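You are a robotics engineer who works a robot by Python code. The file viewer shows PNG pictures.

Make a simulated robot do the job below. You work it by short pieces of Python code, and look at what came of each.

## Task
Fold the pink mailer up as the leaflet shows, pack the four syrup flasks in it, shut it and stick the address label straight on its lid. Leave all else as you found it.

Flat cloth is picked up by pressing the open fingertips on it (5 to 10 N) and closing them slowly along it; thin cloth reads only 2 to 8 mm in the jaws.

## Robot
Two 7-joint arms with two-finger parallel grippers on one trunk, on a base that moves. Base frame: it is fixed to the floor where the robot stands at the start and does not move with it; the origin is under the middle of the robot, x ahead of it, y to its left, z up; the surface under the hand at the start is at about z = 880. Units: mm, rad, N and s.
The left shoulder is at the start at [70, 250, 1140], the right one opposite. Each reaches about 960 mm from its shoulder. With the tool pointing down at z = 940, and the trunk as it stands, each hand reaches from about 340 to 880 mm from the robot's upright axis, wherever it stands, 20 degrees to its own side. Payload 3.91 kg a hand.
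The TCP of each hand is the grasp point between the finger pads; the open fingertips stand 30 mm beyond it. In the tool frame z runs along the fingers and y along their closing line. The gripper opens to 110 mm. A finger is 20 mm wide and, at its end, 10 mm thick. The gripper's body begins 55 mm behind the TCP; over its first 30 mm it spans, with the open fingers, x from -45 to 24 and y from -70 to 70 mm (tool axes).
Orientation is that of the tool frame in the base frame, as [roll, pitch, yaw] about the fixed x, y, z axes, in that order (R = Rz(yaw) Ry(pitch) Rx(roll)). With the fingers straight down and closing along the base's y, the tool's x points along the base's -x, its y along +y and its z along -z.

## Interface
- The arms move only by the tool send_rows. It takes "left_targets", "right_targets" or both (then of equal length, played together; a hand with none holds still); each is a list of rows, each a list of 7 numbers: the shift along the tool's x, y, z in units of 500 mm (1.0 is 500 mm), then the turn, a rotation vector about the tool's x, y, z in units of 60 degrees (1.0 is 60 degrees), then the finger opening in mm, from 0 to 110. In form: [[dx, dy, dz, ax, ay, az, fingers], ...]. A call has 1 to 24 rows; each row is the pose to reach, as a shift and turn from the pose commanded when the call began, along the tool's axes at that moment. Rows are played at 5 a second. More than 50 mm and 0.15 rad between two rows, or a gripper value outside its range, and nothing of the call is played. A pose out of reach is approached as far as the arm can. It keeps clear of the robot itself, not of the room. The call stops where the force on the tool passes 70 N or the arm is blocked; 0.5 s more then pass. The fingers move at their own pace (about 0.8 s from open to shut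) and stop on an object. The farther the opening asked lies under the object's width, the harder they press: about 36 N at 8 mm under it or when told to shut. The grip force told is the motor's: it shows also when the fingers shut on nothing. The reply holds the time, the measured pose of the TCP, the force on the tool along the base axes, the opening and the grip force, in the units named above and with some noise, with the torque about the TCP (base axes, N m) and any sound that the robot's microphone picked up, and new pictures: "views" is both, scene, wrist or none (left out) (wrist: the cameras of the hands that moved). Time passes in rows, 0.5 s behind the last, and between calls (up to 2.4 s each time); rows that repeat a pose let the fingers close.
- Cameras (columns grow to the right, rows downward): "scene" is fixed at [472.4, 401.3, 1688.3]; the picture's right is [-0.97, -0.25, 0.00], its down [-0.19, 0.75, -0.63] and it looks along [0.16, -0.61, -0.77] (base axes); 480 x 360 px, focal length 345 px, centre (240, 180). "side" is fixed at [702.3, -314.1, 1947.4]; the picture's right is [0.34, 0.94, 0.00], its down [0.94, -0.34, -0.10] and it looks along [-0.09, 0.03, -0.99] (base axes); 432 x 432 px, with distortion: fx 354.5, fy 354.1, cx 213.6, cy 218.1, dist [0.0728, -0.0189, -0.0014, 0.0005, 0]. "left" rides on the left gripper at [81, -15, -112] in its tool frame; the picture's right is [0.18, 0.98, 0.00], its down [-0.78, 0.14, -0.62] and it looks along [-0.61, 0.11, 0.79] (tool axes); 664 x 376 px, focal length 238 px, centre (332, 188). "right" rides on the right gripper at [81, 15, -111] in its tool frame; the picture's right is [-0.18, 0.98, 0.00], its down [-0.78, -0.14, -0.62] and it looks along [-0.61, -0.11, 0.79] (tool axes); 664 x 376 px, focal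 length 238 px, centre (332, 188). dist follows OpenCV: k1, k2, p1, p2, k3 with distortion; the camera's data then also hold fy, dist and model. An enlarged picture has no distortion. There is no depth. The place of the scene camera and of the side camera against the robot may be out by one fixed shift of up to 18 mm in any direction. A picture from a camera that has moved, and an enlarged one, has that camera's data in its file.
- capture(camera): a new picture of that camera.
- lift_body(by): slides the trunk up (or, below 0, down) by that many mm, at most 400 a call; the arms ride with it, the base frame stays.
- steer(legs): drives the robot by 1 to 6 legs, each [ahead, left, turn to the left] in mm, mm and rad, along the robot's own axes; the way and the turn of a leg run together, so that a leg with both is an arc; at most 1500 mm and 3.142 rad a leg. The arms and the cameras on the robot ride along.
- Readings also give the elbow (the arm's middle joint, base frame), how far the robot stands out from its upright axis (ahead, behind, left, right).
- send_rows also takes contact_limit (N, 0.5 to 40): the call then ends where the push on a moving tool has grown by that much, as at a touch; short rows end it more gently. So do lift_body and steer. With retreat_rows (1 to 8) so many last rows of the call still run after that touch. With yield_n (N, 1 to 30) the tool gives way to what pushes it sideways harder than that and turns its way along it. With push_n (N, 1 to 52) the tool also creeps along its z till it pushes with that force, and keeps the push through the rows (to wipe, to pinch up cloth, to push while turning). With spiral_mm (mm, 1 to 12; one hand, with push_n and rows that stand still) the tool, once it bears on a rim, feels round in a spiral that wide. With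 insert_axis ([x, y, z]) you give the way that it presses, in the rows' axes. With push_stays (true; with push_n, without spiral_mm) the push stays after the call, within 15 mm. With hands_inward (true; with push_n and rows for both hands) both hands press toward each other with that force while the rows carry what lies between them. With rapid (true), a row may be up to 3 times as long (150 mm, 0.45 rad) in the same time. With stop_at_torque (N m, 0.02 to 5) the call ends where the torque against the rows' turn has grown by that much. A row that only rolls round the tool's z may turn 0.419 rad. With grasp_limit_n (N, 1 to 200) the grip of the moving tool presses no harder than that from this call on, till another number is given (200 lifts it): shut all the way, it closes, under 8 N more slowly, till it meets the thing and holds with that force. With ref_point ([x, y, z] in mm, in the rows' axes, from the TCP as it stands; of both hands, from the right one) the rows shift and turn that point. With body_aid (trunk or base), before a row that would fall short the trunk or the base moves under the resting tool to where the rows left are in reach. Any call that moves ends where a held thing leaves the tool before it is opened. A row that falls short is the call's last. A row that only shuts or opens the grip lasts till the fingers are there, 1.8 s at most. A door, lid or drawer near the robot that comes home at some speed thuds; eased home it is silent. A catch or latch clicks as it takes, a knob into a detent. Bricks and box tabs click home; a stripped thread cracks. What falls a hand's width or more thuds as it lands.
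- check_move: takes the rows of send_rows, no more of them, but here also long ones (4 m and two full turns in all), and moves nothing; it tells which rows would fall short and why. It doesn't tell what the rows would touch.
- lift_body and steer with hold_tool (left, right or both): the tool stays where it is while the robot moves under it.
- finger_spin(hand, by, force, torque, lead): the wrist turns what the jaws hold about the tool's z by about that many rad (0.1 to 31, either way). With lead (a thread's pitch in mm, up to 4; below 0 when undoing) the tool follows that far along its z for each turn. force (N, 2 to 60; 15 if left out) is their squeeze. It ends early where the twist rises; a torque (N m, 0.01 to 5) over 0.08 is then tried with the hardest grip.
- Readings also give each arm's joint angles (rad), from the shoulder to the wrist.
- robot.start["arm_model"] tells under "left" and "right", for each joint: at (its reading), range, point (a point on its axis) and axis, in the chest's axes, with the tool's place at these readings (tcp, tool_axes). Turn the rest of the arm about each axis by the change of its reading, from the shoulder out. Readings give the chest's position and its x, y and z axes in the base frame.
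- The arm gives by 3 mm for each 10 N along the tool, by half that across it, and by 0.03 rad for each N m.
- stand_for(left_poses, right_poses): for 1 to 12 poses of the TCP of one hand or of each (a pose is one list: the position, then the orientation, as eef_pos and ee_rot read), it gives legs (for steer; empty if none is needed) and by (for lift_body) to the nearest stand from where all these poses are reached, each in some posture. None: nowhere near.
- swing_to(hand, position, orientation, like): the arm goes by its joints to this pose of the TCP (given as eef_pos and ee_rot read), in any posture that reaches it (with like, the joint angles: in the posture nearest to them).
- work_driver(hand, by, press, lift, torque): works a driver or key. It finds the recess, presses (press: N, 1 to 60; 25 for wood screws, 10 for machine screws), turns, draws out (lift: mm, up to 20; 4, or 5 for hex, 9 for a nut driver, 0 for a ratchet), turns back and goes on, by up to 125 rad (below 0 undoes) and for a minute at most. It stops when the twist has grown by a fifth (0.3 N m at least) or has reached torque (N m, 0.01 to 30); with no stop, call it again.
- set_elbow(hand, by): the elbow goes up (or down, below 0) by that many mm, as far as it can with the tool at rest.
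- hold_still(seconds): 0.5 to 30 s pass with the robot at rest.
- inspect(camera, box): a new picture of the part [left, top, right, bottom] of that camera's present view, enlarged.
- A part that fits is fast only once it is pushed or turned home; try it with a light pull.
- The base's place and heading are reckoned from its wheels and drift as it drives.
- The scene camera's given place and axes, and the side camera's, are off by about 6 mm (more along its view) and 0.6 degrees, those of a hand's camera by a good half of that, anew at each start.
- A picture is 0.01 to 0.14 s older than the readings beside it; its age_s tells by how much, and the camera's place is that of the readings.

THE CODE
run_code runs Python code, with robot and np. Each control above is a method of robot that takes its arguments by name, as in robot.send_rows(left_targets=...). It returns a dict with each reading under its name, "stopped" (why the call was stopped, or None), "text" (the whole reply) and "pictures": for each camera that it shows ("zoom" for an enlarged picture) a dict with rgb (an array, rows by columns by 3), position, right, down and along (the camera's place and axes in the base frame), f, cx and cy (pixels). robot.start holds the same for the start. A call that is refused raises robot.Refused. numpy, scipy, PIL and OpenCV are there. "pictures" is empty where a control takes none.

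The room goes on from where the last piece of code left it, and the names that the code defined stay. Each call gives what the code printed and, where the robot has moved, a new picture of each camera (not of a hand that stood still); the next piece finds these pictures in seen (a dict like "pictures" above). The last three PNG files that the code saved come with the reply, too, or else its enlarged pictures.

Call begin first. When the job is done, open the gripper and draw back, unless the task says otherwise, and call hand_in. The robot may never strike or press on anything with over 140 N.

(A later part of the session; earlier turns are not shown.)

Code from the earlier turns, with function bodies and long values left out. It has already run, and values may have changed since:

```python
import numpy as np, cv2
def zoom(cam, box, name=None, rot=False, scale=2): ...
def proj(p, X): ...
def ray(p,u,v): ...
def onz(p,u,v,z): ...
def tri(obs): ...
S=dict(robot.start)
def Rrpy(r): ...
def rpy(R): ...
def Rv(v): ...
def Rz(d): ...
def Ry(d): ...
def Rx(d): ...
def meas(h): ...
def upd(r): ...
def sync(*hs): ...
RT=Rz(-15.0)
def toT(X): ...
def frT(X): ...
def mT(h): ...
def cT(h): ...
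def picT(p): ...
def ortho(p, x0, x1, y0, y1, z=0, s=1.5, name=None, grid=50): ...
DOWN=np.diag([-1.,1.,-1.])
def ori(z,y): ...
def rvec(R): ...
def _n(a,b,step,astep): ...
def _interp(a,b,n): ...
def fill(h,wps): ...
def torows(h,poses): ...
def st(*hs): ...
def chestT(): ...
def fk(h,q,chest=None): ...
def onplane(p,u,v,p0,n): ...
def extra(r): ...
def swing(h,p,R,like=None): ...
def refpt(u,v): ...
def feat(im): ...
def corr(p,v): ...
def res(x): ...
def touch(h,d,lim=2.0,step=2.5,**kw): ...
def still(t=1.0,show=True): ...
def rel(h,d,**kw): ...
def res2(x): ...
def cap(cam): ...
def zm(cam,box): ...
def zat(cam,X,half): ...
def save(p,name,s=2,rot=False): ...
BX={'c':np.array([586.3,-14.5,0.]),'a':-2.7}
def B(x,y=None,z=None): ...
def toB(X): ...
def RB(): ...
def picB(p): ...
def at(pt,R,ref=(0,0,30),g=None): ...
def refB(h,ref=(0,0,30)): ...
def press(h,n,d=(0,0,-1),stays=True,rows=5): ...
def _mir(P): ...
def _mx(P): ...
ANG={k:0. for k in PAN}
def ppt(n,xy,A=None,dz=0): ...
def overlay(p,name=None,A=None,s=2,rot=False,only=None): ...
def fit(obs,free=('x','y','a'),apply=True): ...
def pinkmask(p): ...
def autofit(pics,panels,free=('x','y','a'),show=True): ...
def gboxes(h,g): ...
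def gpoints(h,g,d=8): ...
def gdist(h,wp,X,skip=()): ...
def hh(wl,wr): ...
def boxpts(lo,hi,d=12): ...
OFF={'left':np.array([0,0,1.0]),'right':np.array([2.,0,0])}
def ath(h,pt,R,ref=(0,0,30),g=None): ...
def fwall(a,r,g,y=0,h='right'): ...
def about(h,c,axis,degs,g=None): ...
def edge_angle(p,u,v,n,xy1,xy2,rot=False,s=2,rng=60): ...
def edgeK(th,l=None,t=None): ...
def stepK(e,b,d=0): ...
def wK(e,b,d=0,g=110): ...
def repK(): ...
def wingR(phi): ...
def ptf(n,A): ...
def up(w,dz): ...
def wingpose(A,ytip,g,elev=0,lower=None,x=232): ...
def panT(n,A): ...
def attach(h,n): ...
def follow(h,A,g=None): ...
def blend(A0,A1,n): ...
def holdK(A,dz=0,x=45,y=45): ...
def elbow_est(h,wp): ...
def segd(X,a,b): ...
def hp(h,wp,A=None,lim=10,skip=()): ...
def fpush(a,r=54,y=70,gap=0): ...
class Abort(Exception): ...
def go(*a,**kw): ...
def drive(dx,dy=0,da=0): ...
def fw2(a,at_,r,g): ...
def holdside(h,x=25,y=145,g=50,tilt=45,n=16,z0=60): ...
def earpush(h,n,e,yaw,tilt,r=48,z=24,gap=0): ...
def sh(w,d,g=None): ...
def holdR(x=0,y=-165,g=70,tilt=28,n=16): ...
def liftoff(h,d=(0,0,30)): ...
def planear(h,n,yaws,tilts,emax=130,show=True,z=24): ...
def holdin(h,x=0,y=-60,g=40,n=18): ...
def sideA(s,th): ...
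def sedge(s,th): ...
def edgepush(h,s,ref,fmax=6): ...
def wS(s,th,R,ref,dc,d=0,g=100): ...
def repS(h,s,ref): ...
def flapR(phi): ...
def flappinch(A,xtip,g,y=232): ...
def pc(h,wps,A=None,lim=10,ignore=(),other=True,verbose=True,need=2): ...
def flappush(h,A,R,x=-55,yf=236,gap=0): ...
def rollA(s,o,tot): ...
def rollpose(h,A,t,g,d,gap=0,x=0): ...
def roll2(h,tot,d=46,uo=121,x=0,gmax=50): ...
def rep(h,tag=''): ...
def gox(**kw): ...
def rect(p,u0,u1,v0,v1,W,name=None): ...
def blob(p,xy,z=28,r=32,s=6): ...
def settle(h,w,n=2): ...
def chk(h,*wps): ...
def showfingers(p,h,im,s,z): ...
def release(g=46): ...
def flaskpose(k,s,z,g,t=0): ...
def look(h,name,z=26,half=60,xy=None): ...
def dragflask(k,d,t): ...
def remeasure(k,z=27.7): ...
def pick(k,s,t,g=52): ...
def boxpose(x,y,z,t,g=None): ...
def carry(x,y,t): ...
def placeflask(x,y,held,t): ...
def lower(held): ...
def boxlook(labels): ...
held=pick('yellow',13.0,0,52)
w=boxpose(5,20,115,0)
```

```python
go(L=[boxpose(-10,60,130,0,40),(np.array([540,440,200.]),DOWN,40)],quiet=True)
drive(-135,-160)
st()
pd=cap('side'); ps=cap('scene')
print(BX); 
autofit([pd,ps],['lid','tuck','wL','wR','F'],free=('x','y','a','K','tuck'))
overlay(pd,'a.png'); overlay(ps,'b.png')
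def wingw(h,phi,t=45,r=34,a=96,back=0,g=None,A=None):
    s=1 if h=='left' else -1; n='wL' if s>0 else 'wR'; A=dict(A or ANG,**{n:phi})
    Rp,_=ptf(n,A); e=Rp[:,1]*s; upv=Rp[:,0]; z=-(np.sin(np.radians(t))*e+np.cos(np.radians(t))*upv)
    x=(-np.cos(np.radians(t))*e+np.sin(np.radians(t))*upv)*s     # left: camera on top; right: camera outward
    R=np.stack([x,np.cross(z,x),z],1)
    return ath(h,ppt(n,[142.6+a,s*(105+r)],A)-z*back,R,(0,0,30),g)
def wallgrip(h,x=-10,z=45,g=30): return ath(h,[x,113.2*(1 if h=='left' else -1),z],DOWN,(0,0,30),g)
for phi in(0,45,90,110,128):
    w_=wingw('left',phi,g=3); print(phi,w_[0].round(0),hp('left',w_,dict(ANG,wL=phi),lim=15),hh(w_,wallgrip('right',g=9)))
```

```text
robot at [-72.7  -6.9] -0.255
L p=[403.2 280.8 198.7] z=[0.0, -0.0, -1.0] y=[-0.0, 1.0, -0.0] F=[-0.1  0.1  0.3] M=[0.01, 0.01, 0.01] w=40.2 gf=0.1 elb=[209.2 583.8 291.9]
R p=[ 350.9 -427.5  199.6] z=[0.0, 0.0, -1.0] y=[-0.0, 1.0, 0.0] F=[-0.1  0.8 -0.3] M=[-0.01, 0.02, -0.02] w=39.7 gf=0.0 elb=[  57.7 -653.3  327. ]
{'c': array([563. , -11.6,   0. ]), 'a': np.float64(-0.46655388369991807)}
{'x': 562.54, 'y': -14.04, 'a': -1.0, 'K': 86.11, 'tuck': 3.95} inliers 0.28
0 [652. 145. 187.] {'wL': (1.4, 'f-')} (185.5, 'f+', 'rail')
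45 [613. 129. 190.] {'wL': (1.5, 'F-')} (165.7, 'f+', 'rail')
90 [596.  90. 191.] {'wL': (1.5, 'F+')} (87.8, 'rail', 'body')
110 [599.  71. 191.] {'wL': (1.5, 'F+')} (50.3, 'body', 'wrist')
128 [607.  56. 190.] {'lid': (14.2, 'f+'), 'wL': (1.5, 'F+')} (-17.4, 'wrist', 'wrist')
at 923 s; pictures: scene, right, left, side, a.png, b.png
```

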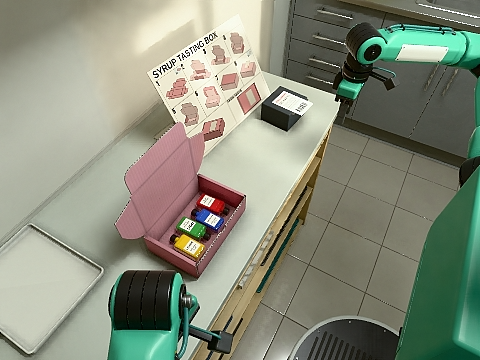

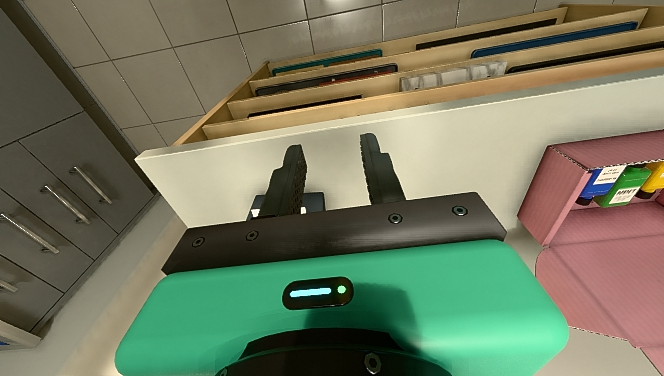

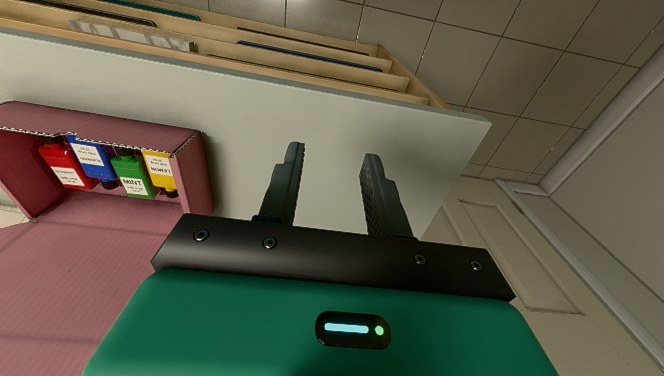

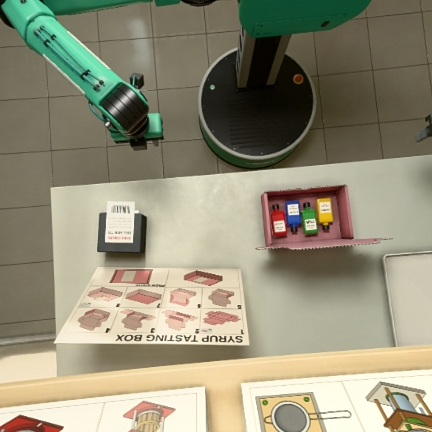

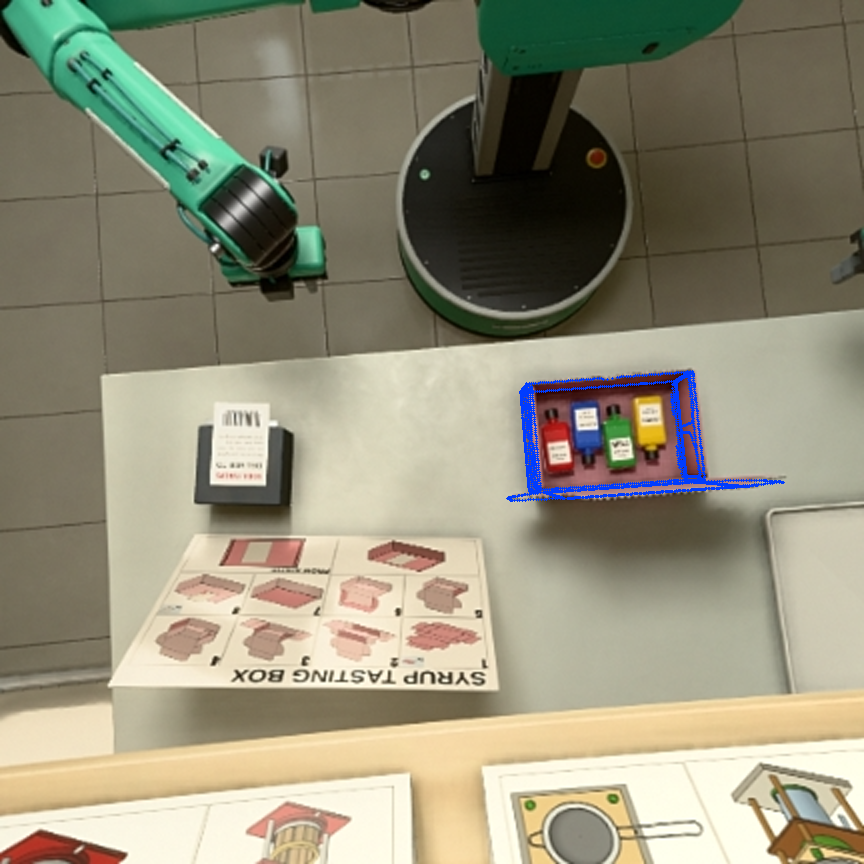

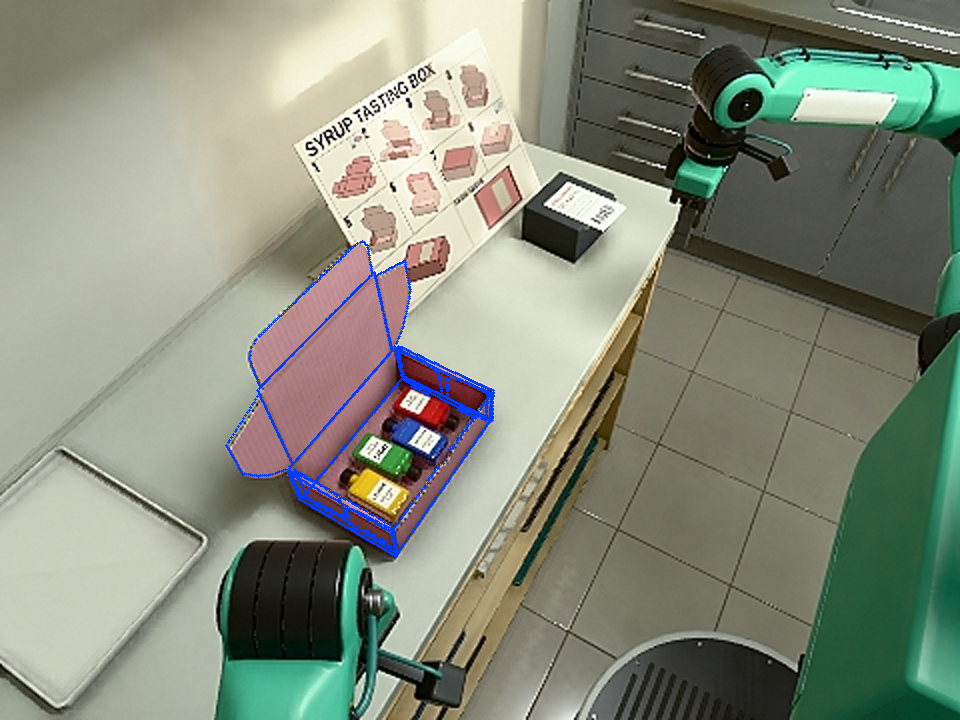

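```python
ANG['tuck']=0.
def wallpress(h,x=-10,dz=0,t=32):
    s=1 if h=='left' else -1
    return ath(h,[x,s*113.0,71.5+dz],Rx(-s*t)@DOWN,(0,s*8,30),0)
for t in(40,45):
  for phi in(110,128,135):
    w_=wingw('left',phi,t=t,g=3); print(t,phi,hp('left',w_,dict(ANG,wL=phi),lim=20),hh(w_,wallpress('right')))
print(hp('right',wallpress('right'),lim=20))
wr=[sh(wallpress('right',dz=70),[-60,-60,0]),wallpress('right',dz=40),wallpress('right',dz=8)]
pc('right',wr); chk('right',*wr)
wl=[sh(wingw('left',0,t=42,back=90,g=30),[-80,30,0]),wingw('left',0,t=42,back=55,g=30)]
pc('left',wl); chk('left',*wl,*[wingw('left',p,t=42) for p in(0,30,60,80)])
go(L=wl,R=wr[:2],hold=1); print(S['left_joint angles'],S['right_joint angles'])
chk('left',*[wingw('left',p,t=42) for p in(0,30,60,80,100,115,130)])
pl=cap('left'); pr=cap('right'); overlay(pl,'a.png'); overlay(pr,'b.png')
```

```text
40 110 {'wL': (1.5, 'F+')} (101.2, 'rail', 'rail')
40 128 {'lid': (13.8, 'f+'), 'tuck': (12.3, 'rail'), 'wL': (1.5, 'F+')} (82.8, 'body', 'rail')
40 135 {'lid': (10.6, 'f+'), 'tuck': (1.0, 'rail'), 'wL': (1.5, 'F+')} (77.9, 'body', 'rail')
45 110 {'wL': (1.5, 'F+')} (97.8, 'rail', 'rail')
45 128 {'lid': (14.2, 'f+'), 'tuck': (17.8, 'rail'), 'wL': (1.5, 'F+')} (74.0, 'wrist', 'rail')
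45 135 {'lid': (11.0, 'f+'), 'tuck': (5.5, 'rail'), 'wL': (1.5, 'F+')} (64.3, 'wrist', 'rail')
{'eFR': (8.7, 'f-'), 'eKR': (15.9, 'f-'), 'oR': (1.8, 'f-'), 'sR': (0.8, 'f-'), 'iR': (2.9, 'f-')}
path right {'oR': (8.7, 'f-', 2), 'sR': (8.6, 'f-', 2), 'iR': (9.7, 'f-', 2)}
every row is in reach
path left {}
every row is in reach
L p=[654.5 181.4 231.4] z=[-0.06, -0.67, -0.74] y=[-1.0, 0.02, 0.07] F=[ 0.7 -0.   0.7] M=[-0.0, 0.01, 0.01] w=30.6 gf=0.1 elb=[335.1 458.2 285.4]
R p=[ 551.  -136.7  139.5] z=[0.01, 0.53, -0.85] y=[0.01, 0.85, 0.53] F=[-0.4  1.4  0.4] M=[-0.01, -0.0, -0.02] w=0.0 gf=27.8 elb=[ 302.9 -510.1  357.3]
[1.538, 0.623, -1.26, 1.141, -1.054, 1.506, -1.011] [1.806, 0.735, -1.871, 1.677, 2.121, -0.988, 0.773]
every row is in reach
at 928 s; pictures: scene, right, left, side, a.png, b.png
```

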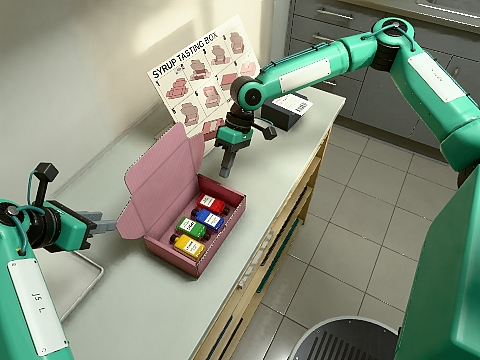

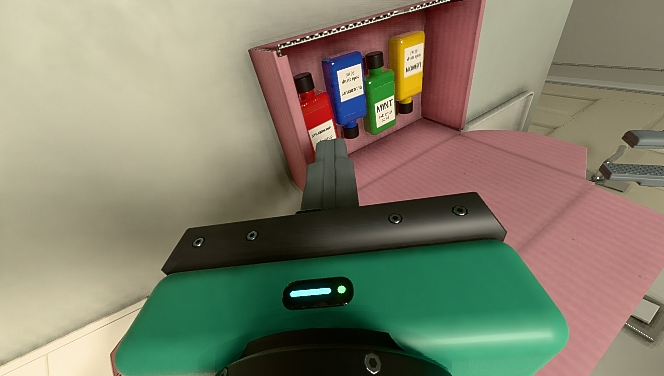

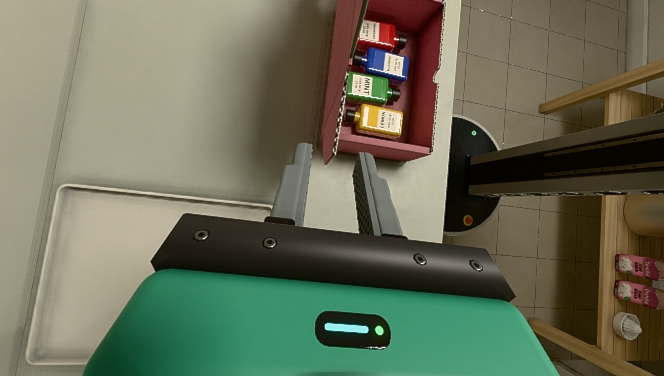

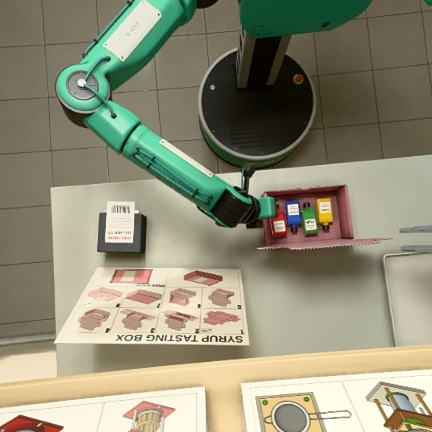

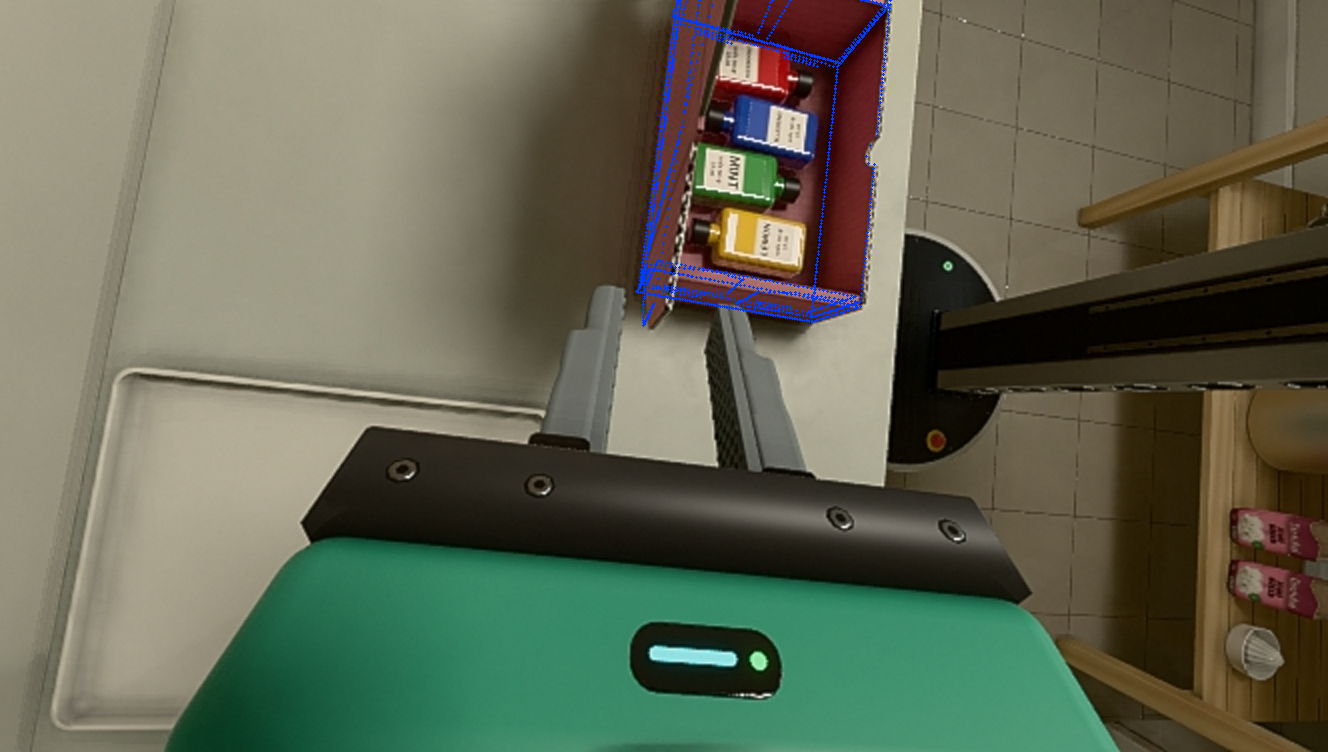

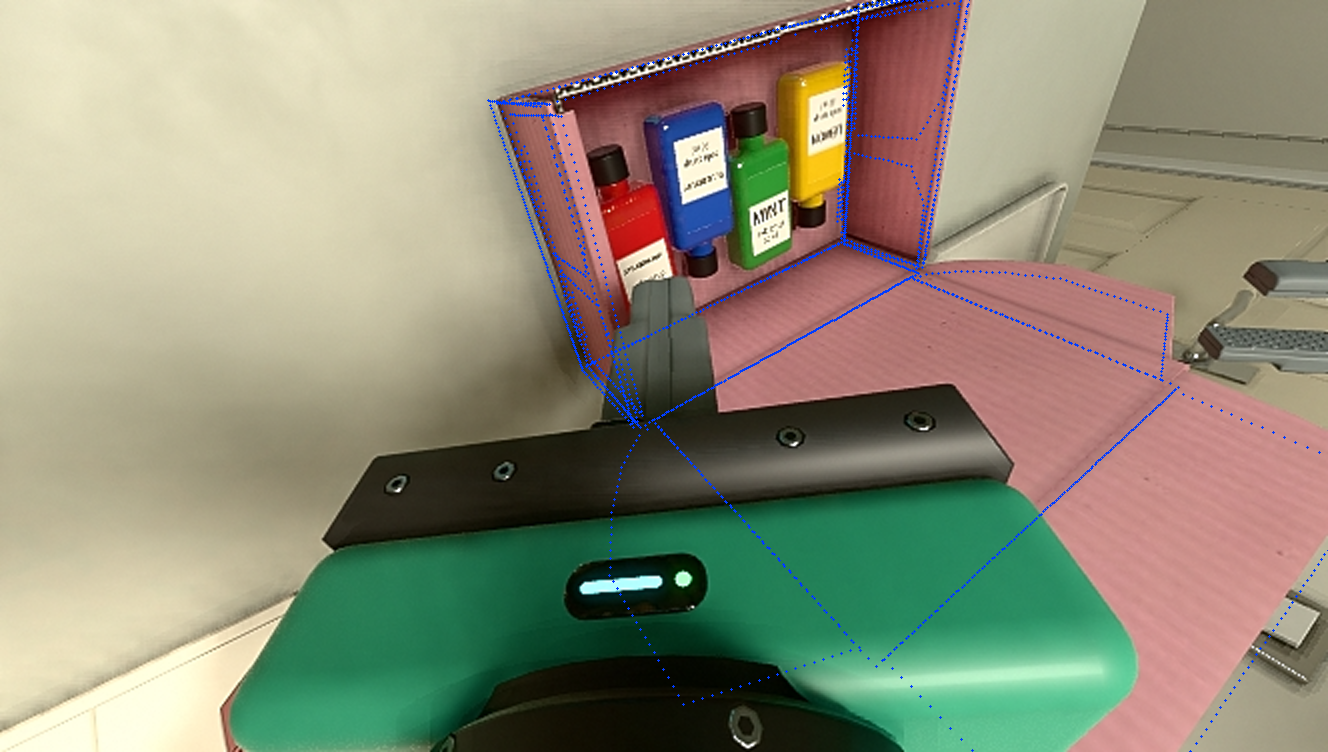

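```python
BX['c'][1]+=2; ANG['K']=87.3
autofit([pl,pr],['lid','tuck','wL','wR','F','oL','oR'],free=('x','y','a','K','tuck'))
overlay(pl,'a.png'); overlay(pr,'b.png')
```

```text
{'x': 562.19, 'y': -10.04, 'a': -0.92, 'K': 89.04, 'tuck': -14.56} inliers 0.23
at 928 s; pictures: a.png, b.png
```

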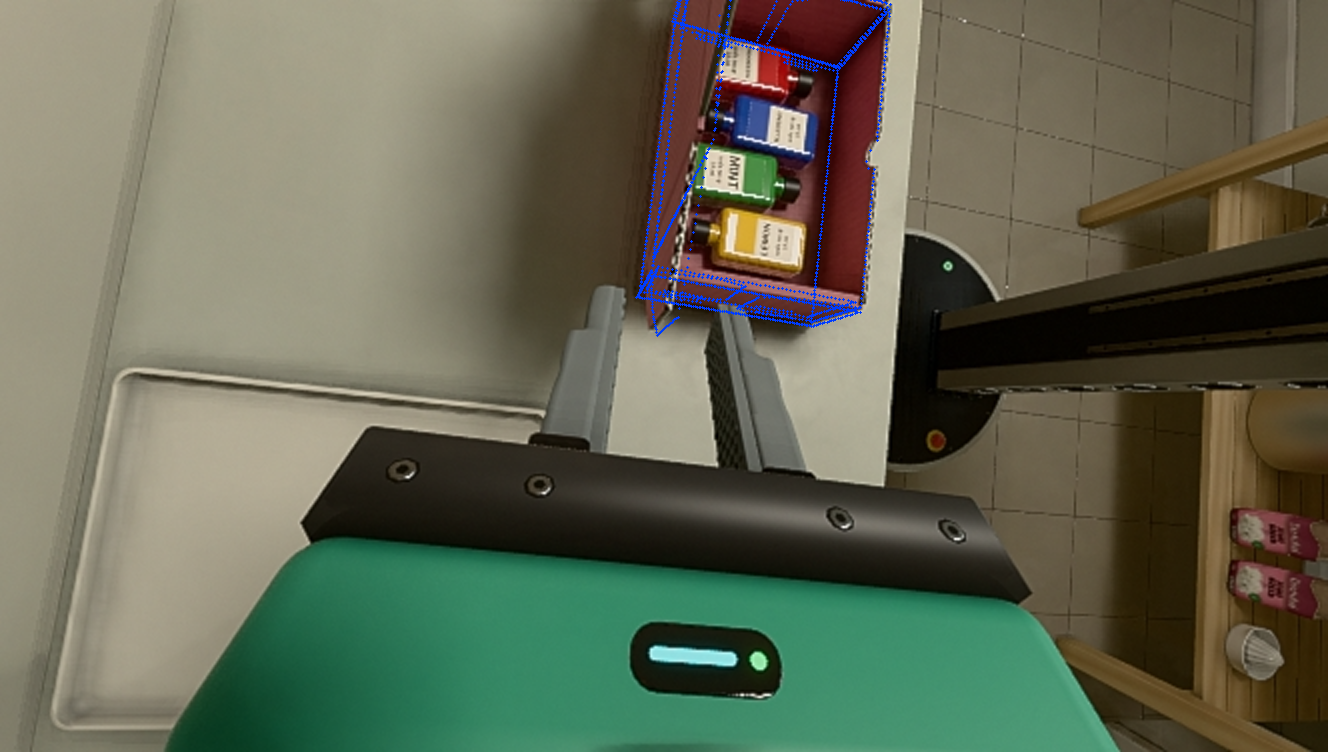

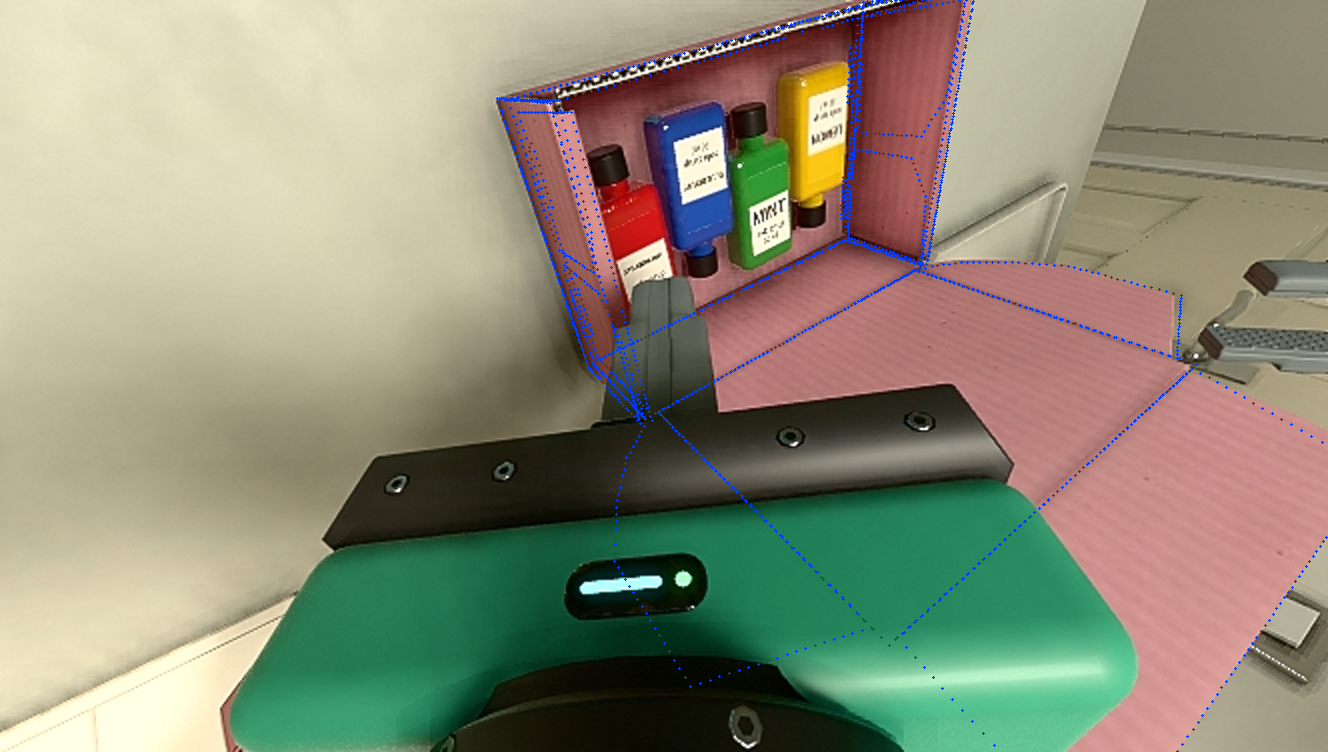

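```python
BX['c'][1]=-11.8; ANG['K']=88.3; ANG['tuck']=-1.
OFF['left']=np.array([0,-1.3,1.]); OFF['right']=np.array([1,1.8,0.])
w=wallpress('right',dz=8); go(R=w,quiet=True,hold=1); settle('right',w)
touch('right',[0,0,-14],lim=2.5,quiet=True); print(refB('right',(0,-8,30)).round(1))
press('right',12,rows=4); print(refB('right',(0,-8,30)).round(1))
TW=43
w=wingw('left',0,t=TW,g=30); go(L=[wingw('left',0,t=TW,back=45,g=30),w],step=8,quiet=True,hold=1); print(settle('left',w)); rep('left')
overlay(cap('left'),'a.png')
gox(L=(None,None,0),hold=4,quiet=True,resync=0); st('left')
save(zat('right',B([0,-113,71]),30),'b.png',1)
```

```text
> stopped in row 6 (right hand): the force on the tool changed by as much as was asked; the commanded pose now lies on the row's line, as far along as the tool got
[  -7.6 -110.7   72.1]
R p=[ 551.4 -132.1  101.6] z=[0.01, 0.53, -0.85] y=[0.01, 0.85, 0.53] F=[-2.1  0.4 12.5] M=[0.11, 0.08, 0.02] w=0.0 gf=27.9 elb=[ 308.6 -510.7  339.5]
[  -8.8 -111.2   72. ]
[-0.3  0.4 -0.4]
 [ 78.6 138.1 166.3] [-0.3  0.7 -0.7] [-1.5  1.  12.2] w 30.6 gf []
L p=[644.2 145.6 188.4] z=[-0.04, -0.68, -0.73] y=[-1.0, 0.02, 0.03] F=[-0.1  0.8 -0.3] M=[0.02, -0.09, 0.08] w=2.0 gf=36.2 elb=[335.3 461.  260.1]
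at 938 s; pictures: scene, right, left, side, a.png, b.png
```

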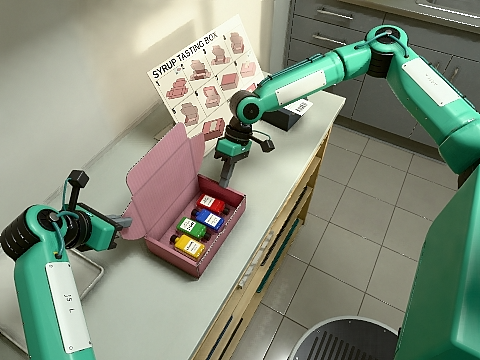

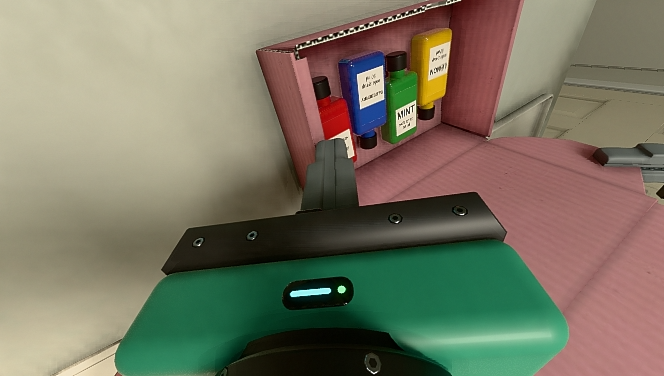

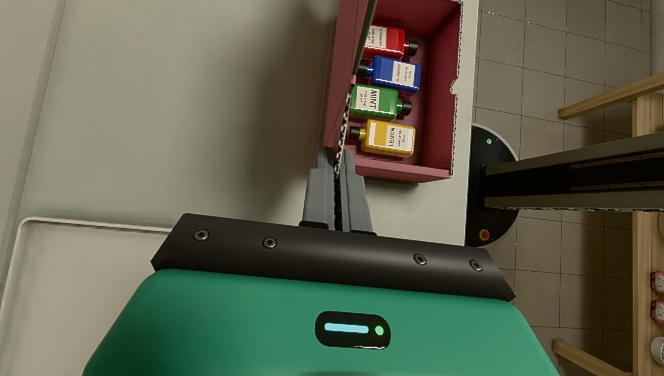

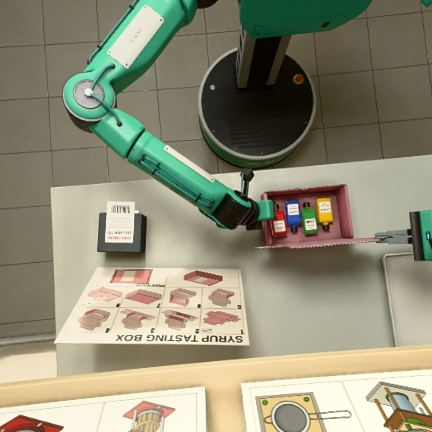

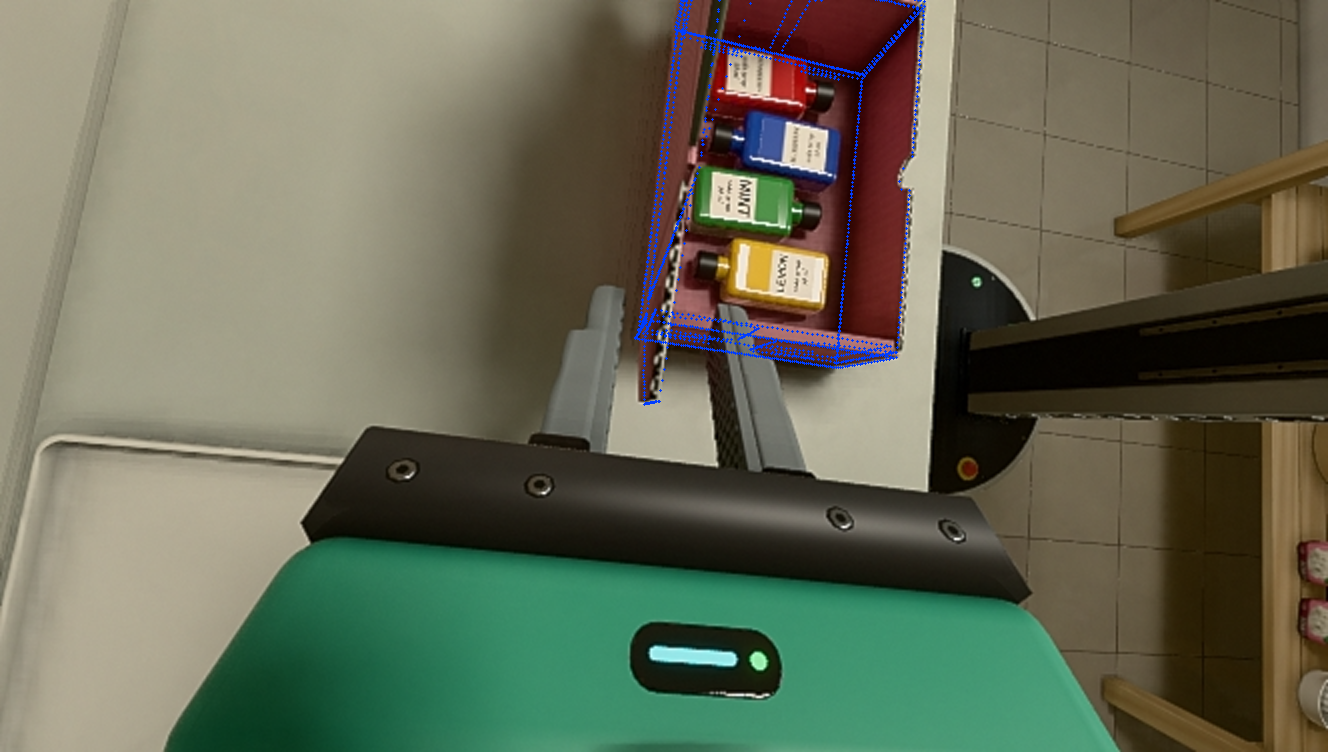

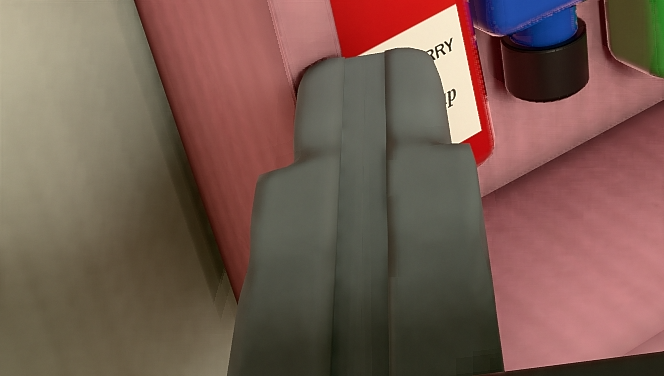

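```python
def creaseM(h,n):
    Rp,_=ptf('lid',ANG); s=1 if n=='wL' else -1; c=B(ppt('lid',[240,s*105])); ax=RB()@Rp[:,0]
    F=RT.T@np.array(S[h+'_ft_force']); M=RT.T@np.array(S[h+'_moment']); p=mT(h)[0]
    return round(float((M+np.cross((p-c)/1000,F))@ax),3)
def swingwing(h,phis,lim=10):
    K='L' if h=='left' else 'R'; n='w'+K
    for ph in phis:
        prev=ANG[n]; k=max(1,int(abs(ph-prev)/5))
        gox(**{K:[wingw(h,prev+(ph-prev)*(i+1)/k,t=TW) for i in range(k)]},quiet=True,resync=0); ANG[n]=ph
        rep(h,(ph,creaseM(h,n)))
        if np.linalg.norm(S[h+'_ft_force'])>lim: raise Abort('force')
swingwing('left',[10,20,35,50,70,90])
overlay(cap('right'),'b.png'); overlay(cap('left'),'a.png')
```

```text
(10, -0.07) [ 71.1 139.  166.9] [ 1.4  1.6 -1.9] [-2.4  0.1 13. ] w 2.0 gf []
(20, -0.145) [ 64.8 134.6 167.9] [ 1.8  1.8 -1.1] [-1.5  0.  12.2] w 2.0 gf []
(35, -0.149) [ 58.2 132.5 166.7] [ 2.2  2.5 -0.6] [-2.6 -0.6 11.6] w 2.0 gf []
(50, -0.115) [ 50.4 126.5 167.9] [2.2 3.  1.1] [-2.1 -0.9 10.7] w 2.0 gf []
(70, -0.121) [ 45.6 116.8 168.8] [2.1 5.  0.8] [-2.2 -1.4 11.7] w 2.0 gf []
(90, -0.142) [ 44.6 105.9 168. ] [3.  5.3 1.8] [-2.3 -1.2 12.2] w 2.0 gf []
at 944 s; pictures: scene, left, side, b.png, a.png
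```

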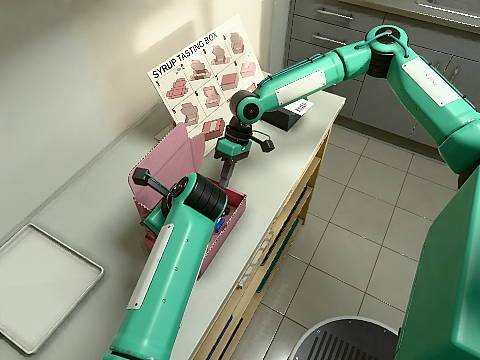

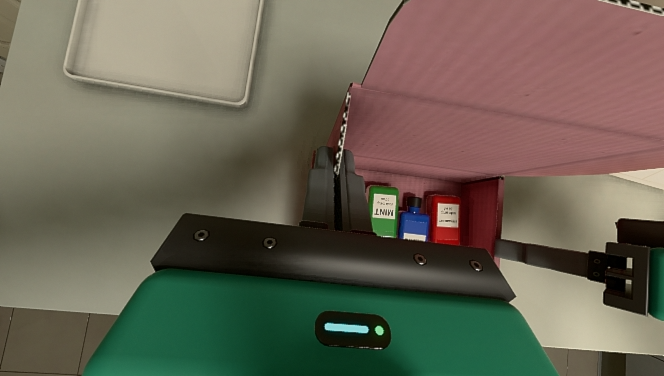

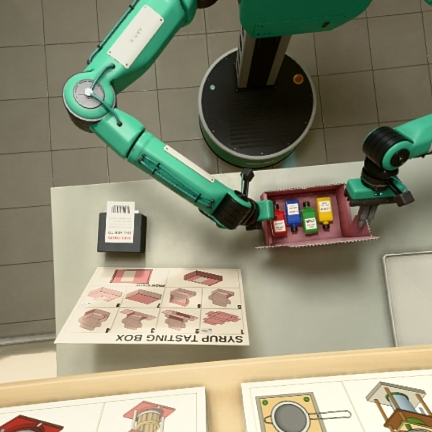

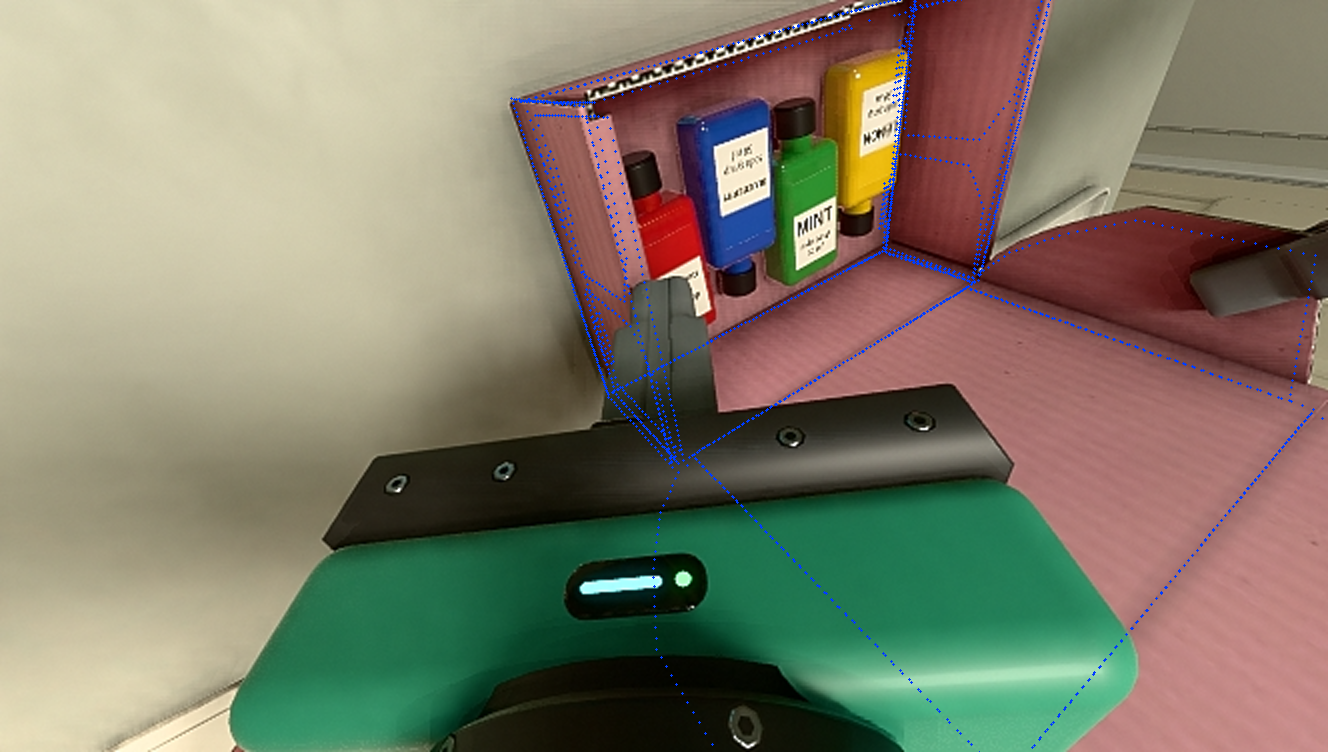

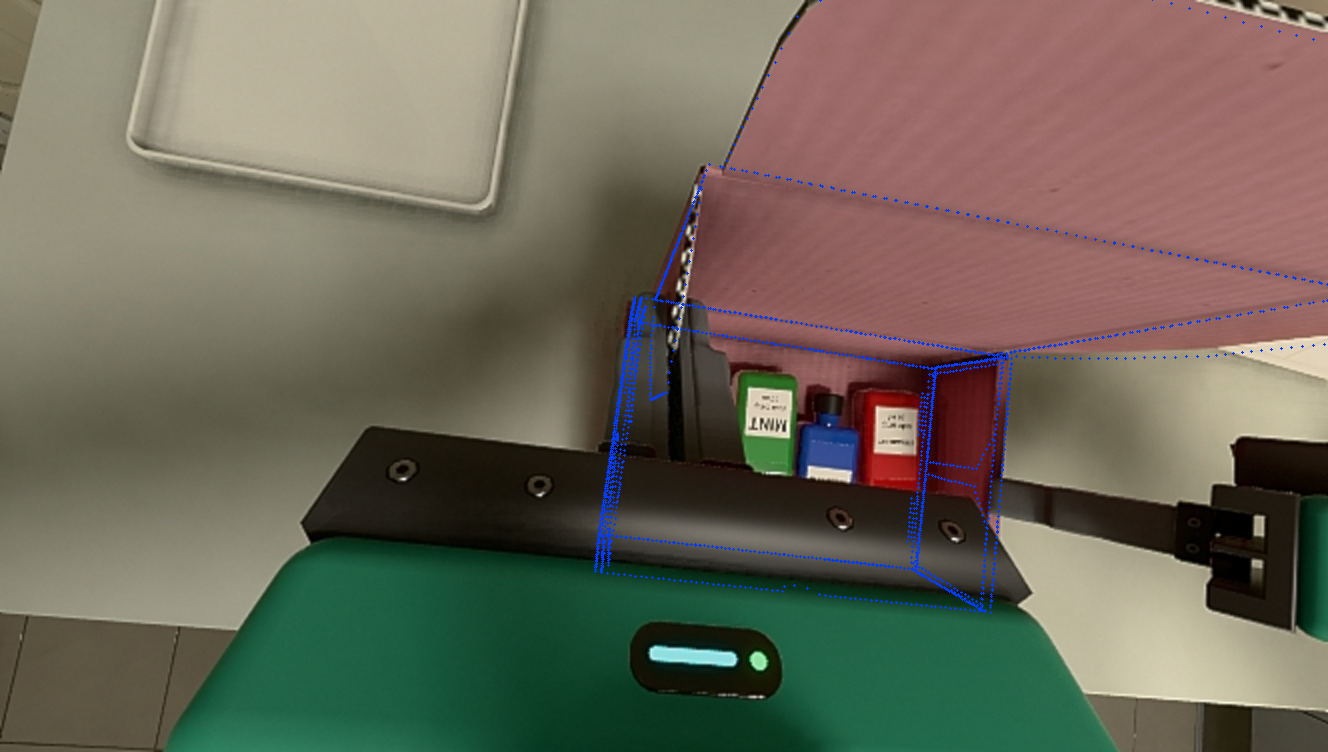

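```python
OFF['left']=np.array([0.3,0.2,1.3])
swingwing('left',[100,112,124])
print(hh((*cT('left'),3),(*cT('right'),0)),S['left_joint angles'])
swingwing('left',[110,100,92,86])
gox(L=(None,None,26),hold=3,quiet=True); rep('left')
pl=cap('left'); overlay(pl,'a.png')
z=zat('left',B(ppt('wL',[260,150])),40); overlay(z,'b.png',s=1.5)
```

```text
(100, -0.092) [ 44.1 101.  169.2] [0.5 4.2 0.6] [-1.7 -1.4  8.9] w 2.0 gf []
(112, -0.075) [ 47.8  94.5 168.3] [2.5 4.8 2.2] [-0.1 -2.3 11.3] w 2.0 gf []
(124, -0.112) [ 49.9  88.2 169. ] [3.  4.8 0.5] [-0.8 -1.6 12.4] w 2.0 gf []
(82.2, 'body', 'rail') [1.686, 0.319, -1.595, 1.662, -2.173, 1.815, 1.819]
(110, -0.107) [ 47.5  95.5 169.3] [4.7 5.7 0.4] [-1.3 -3.9 10.9] w 2.0 gf []
(100, -0.096) [ 45.1 102.1 168.6] [ 2.8  3.6 -0.2] [-1.1 -2.  11.3] w 2.0 gf []
(92, -0.031) [ 43.7 104.8 169. ] [ 2.9  1.9 -1.4] [-1.8 -1.7 11.9] w 2.0 gf []
(86, -0.127) [ 43.7 109.  168.4] [ 4.4  3.4 -0.9] [-2.4 -2.5 12.1] w 2.0 gf []
 [ 43.1 107.4 168.4] [-0.7  0.  -0.4] [ 0.1 -0.1 11.8] w 26.2 gf []
at 950 s; pictures: scene, left, side, a.png, b.png
```

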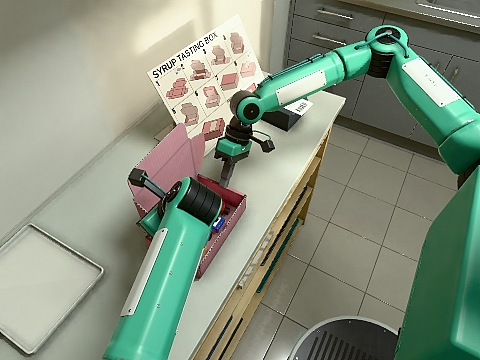

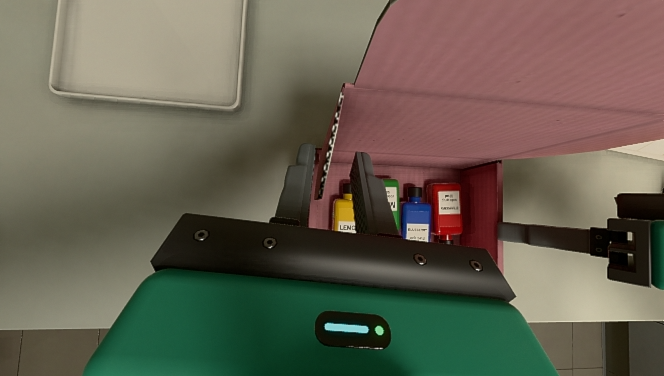

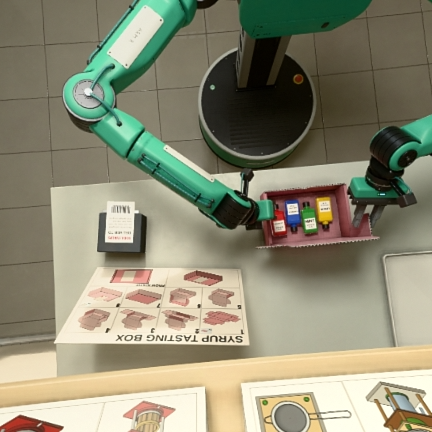

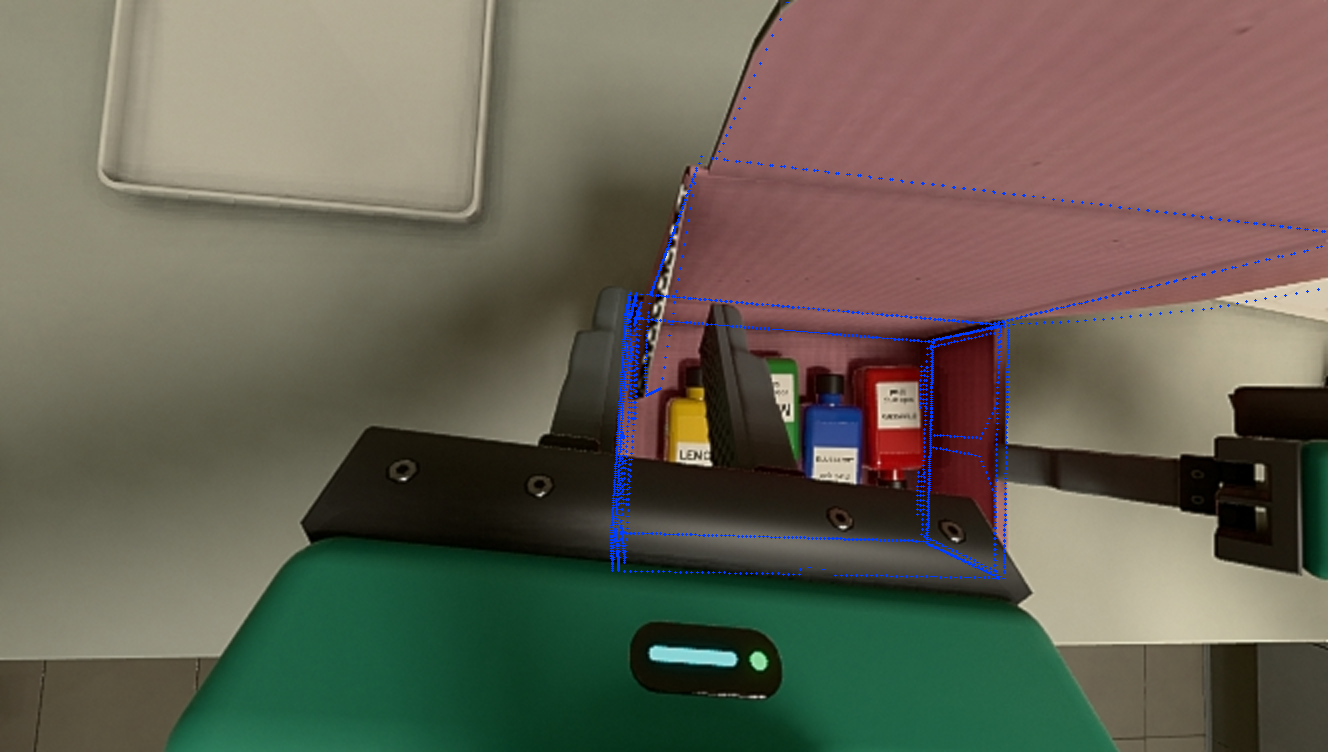

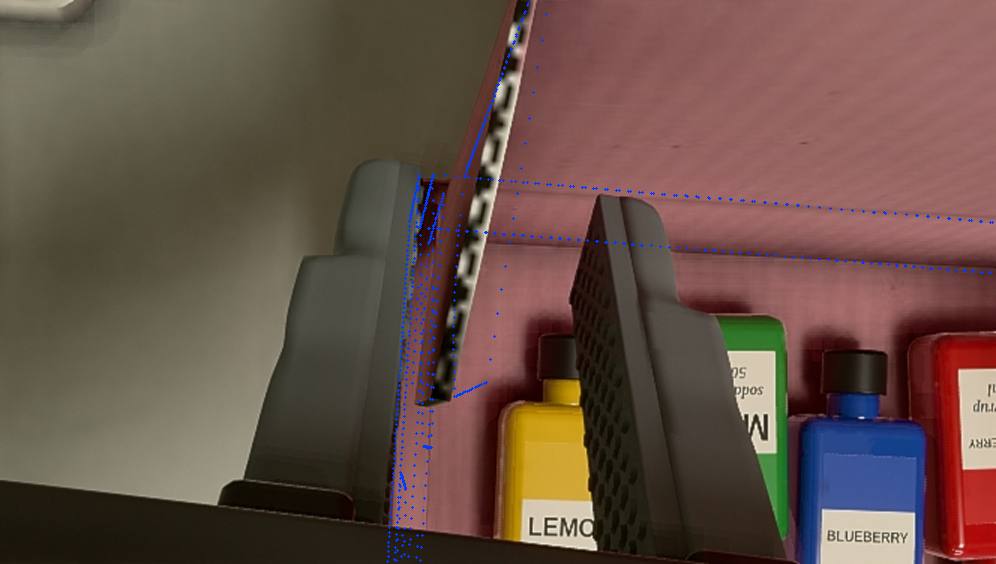

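```python
pr=cap('right'); pd=cap('side'); ps=cap('scene')
ANG['wL']=82.
autofit([pl,pr,pd,ps],['lid','tuck','wL','wR','F','oL','oR'],free=('x','y','a','K'))
def edgept(p,u,v,s,z):
    o,d=ray(p,u/s,v/s); return toB(o+d*(z-o[2])/d[2])
print('root',edgept(pl,690,172,2,ppt('wL',[281,105])[2]).round(1),ppt('wL',[281,105]).round(1))
print('tip',edgept(z,443,402,1.5,ppt('wL',[260.5,164.5])[2]).round(1),ppt('wL',[260.5,164.5]).round(1))
overlay(pl,'a.png'); overlay(pr,'b.png'); overlay(zat('side',B([0,0,70]),170),'c.png')
```

```text
{'x': 559.28, 'y': -11.64, 'a': 0.03, 'K': 87.7} inliers 0.21
root [ 84.5 105.2 207.9] [ 82.6 105.  207.9]
tip [ 22.2 114.7 189.8] [ 22.9 113.3 189.8]
at 950 s; pictures: a.png, b.png, c.png
```

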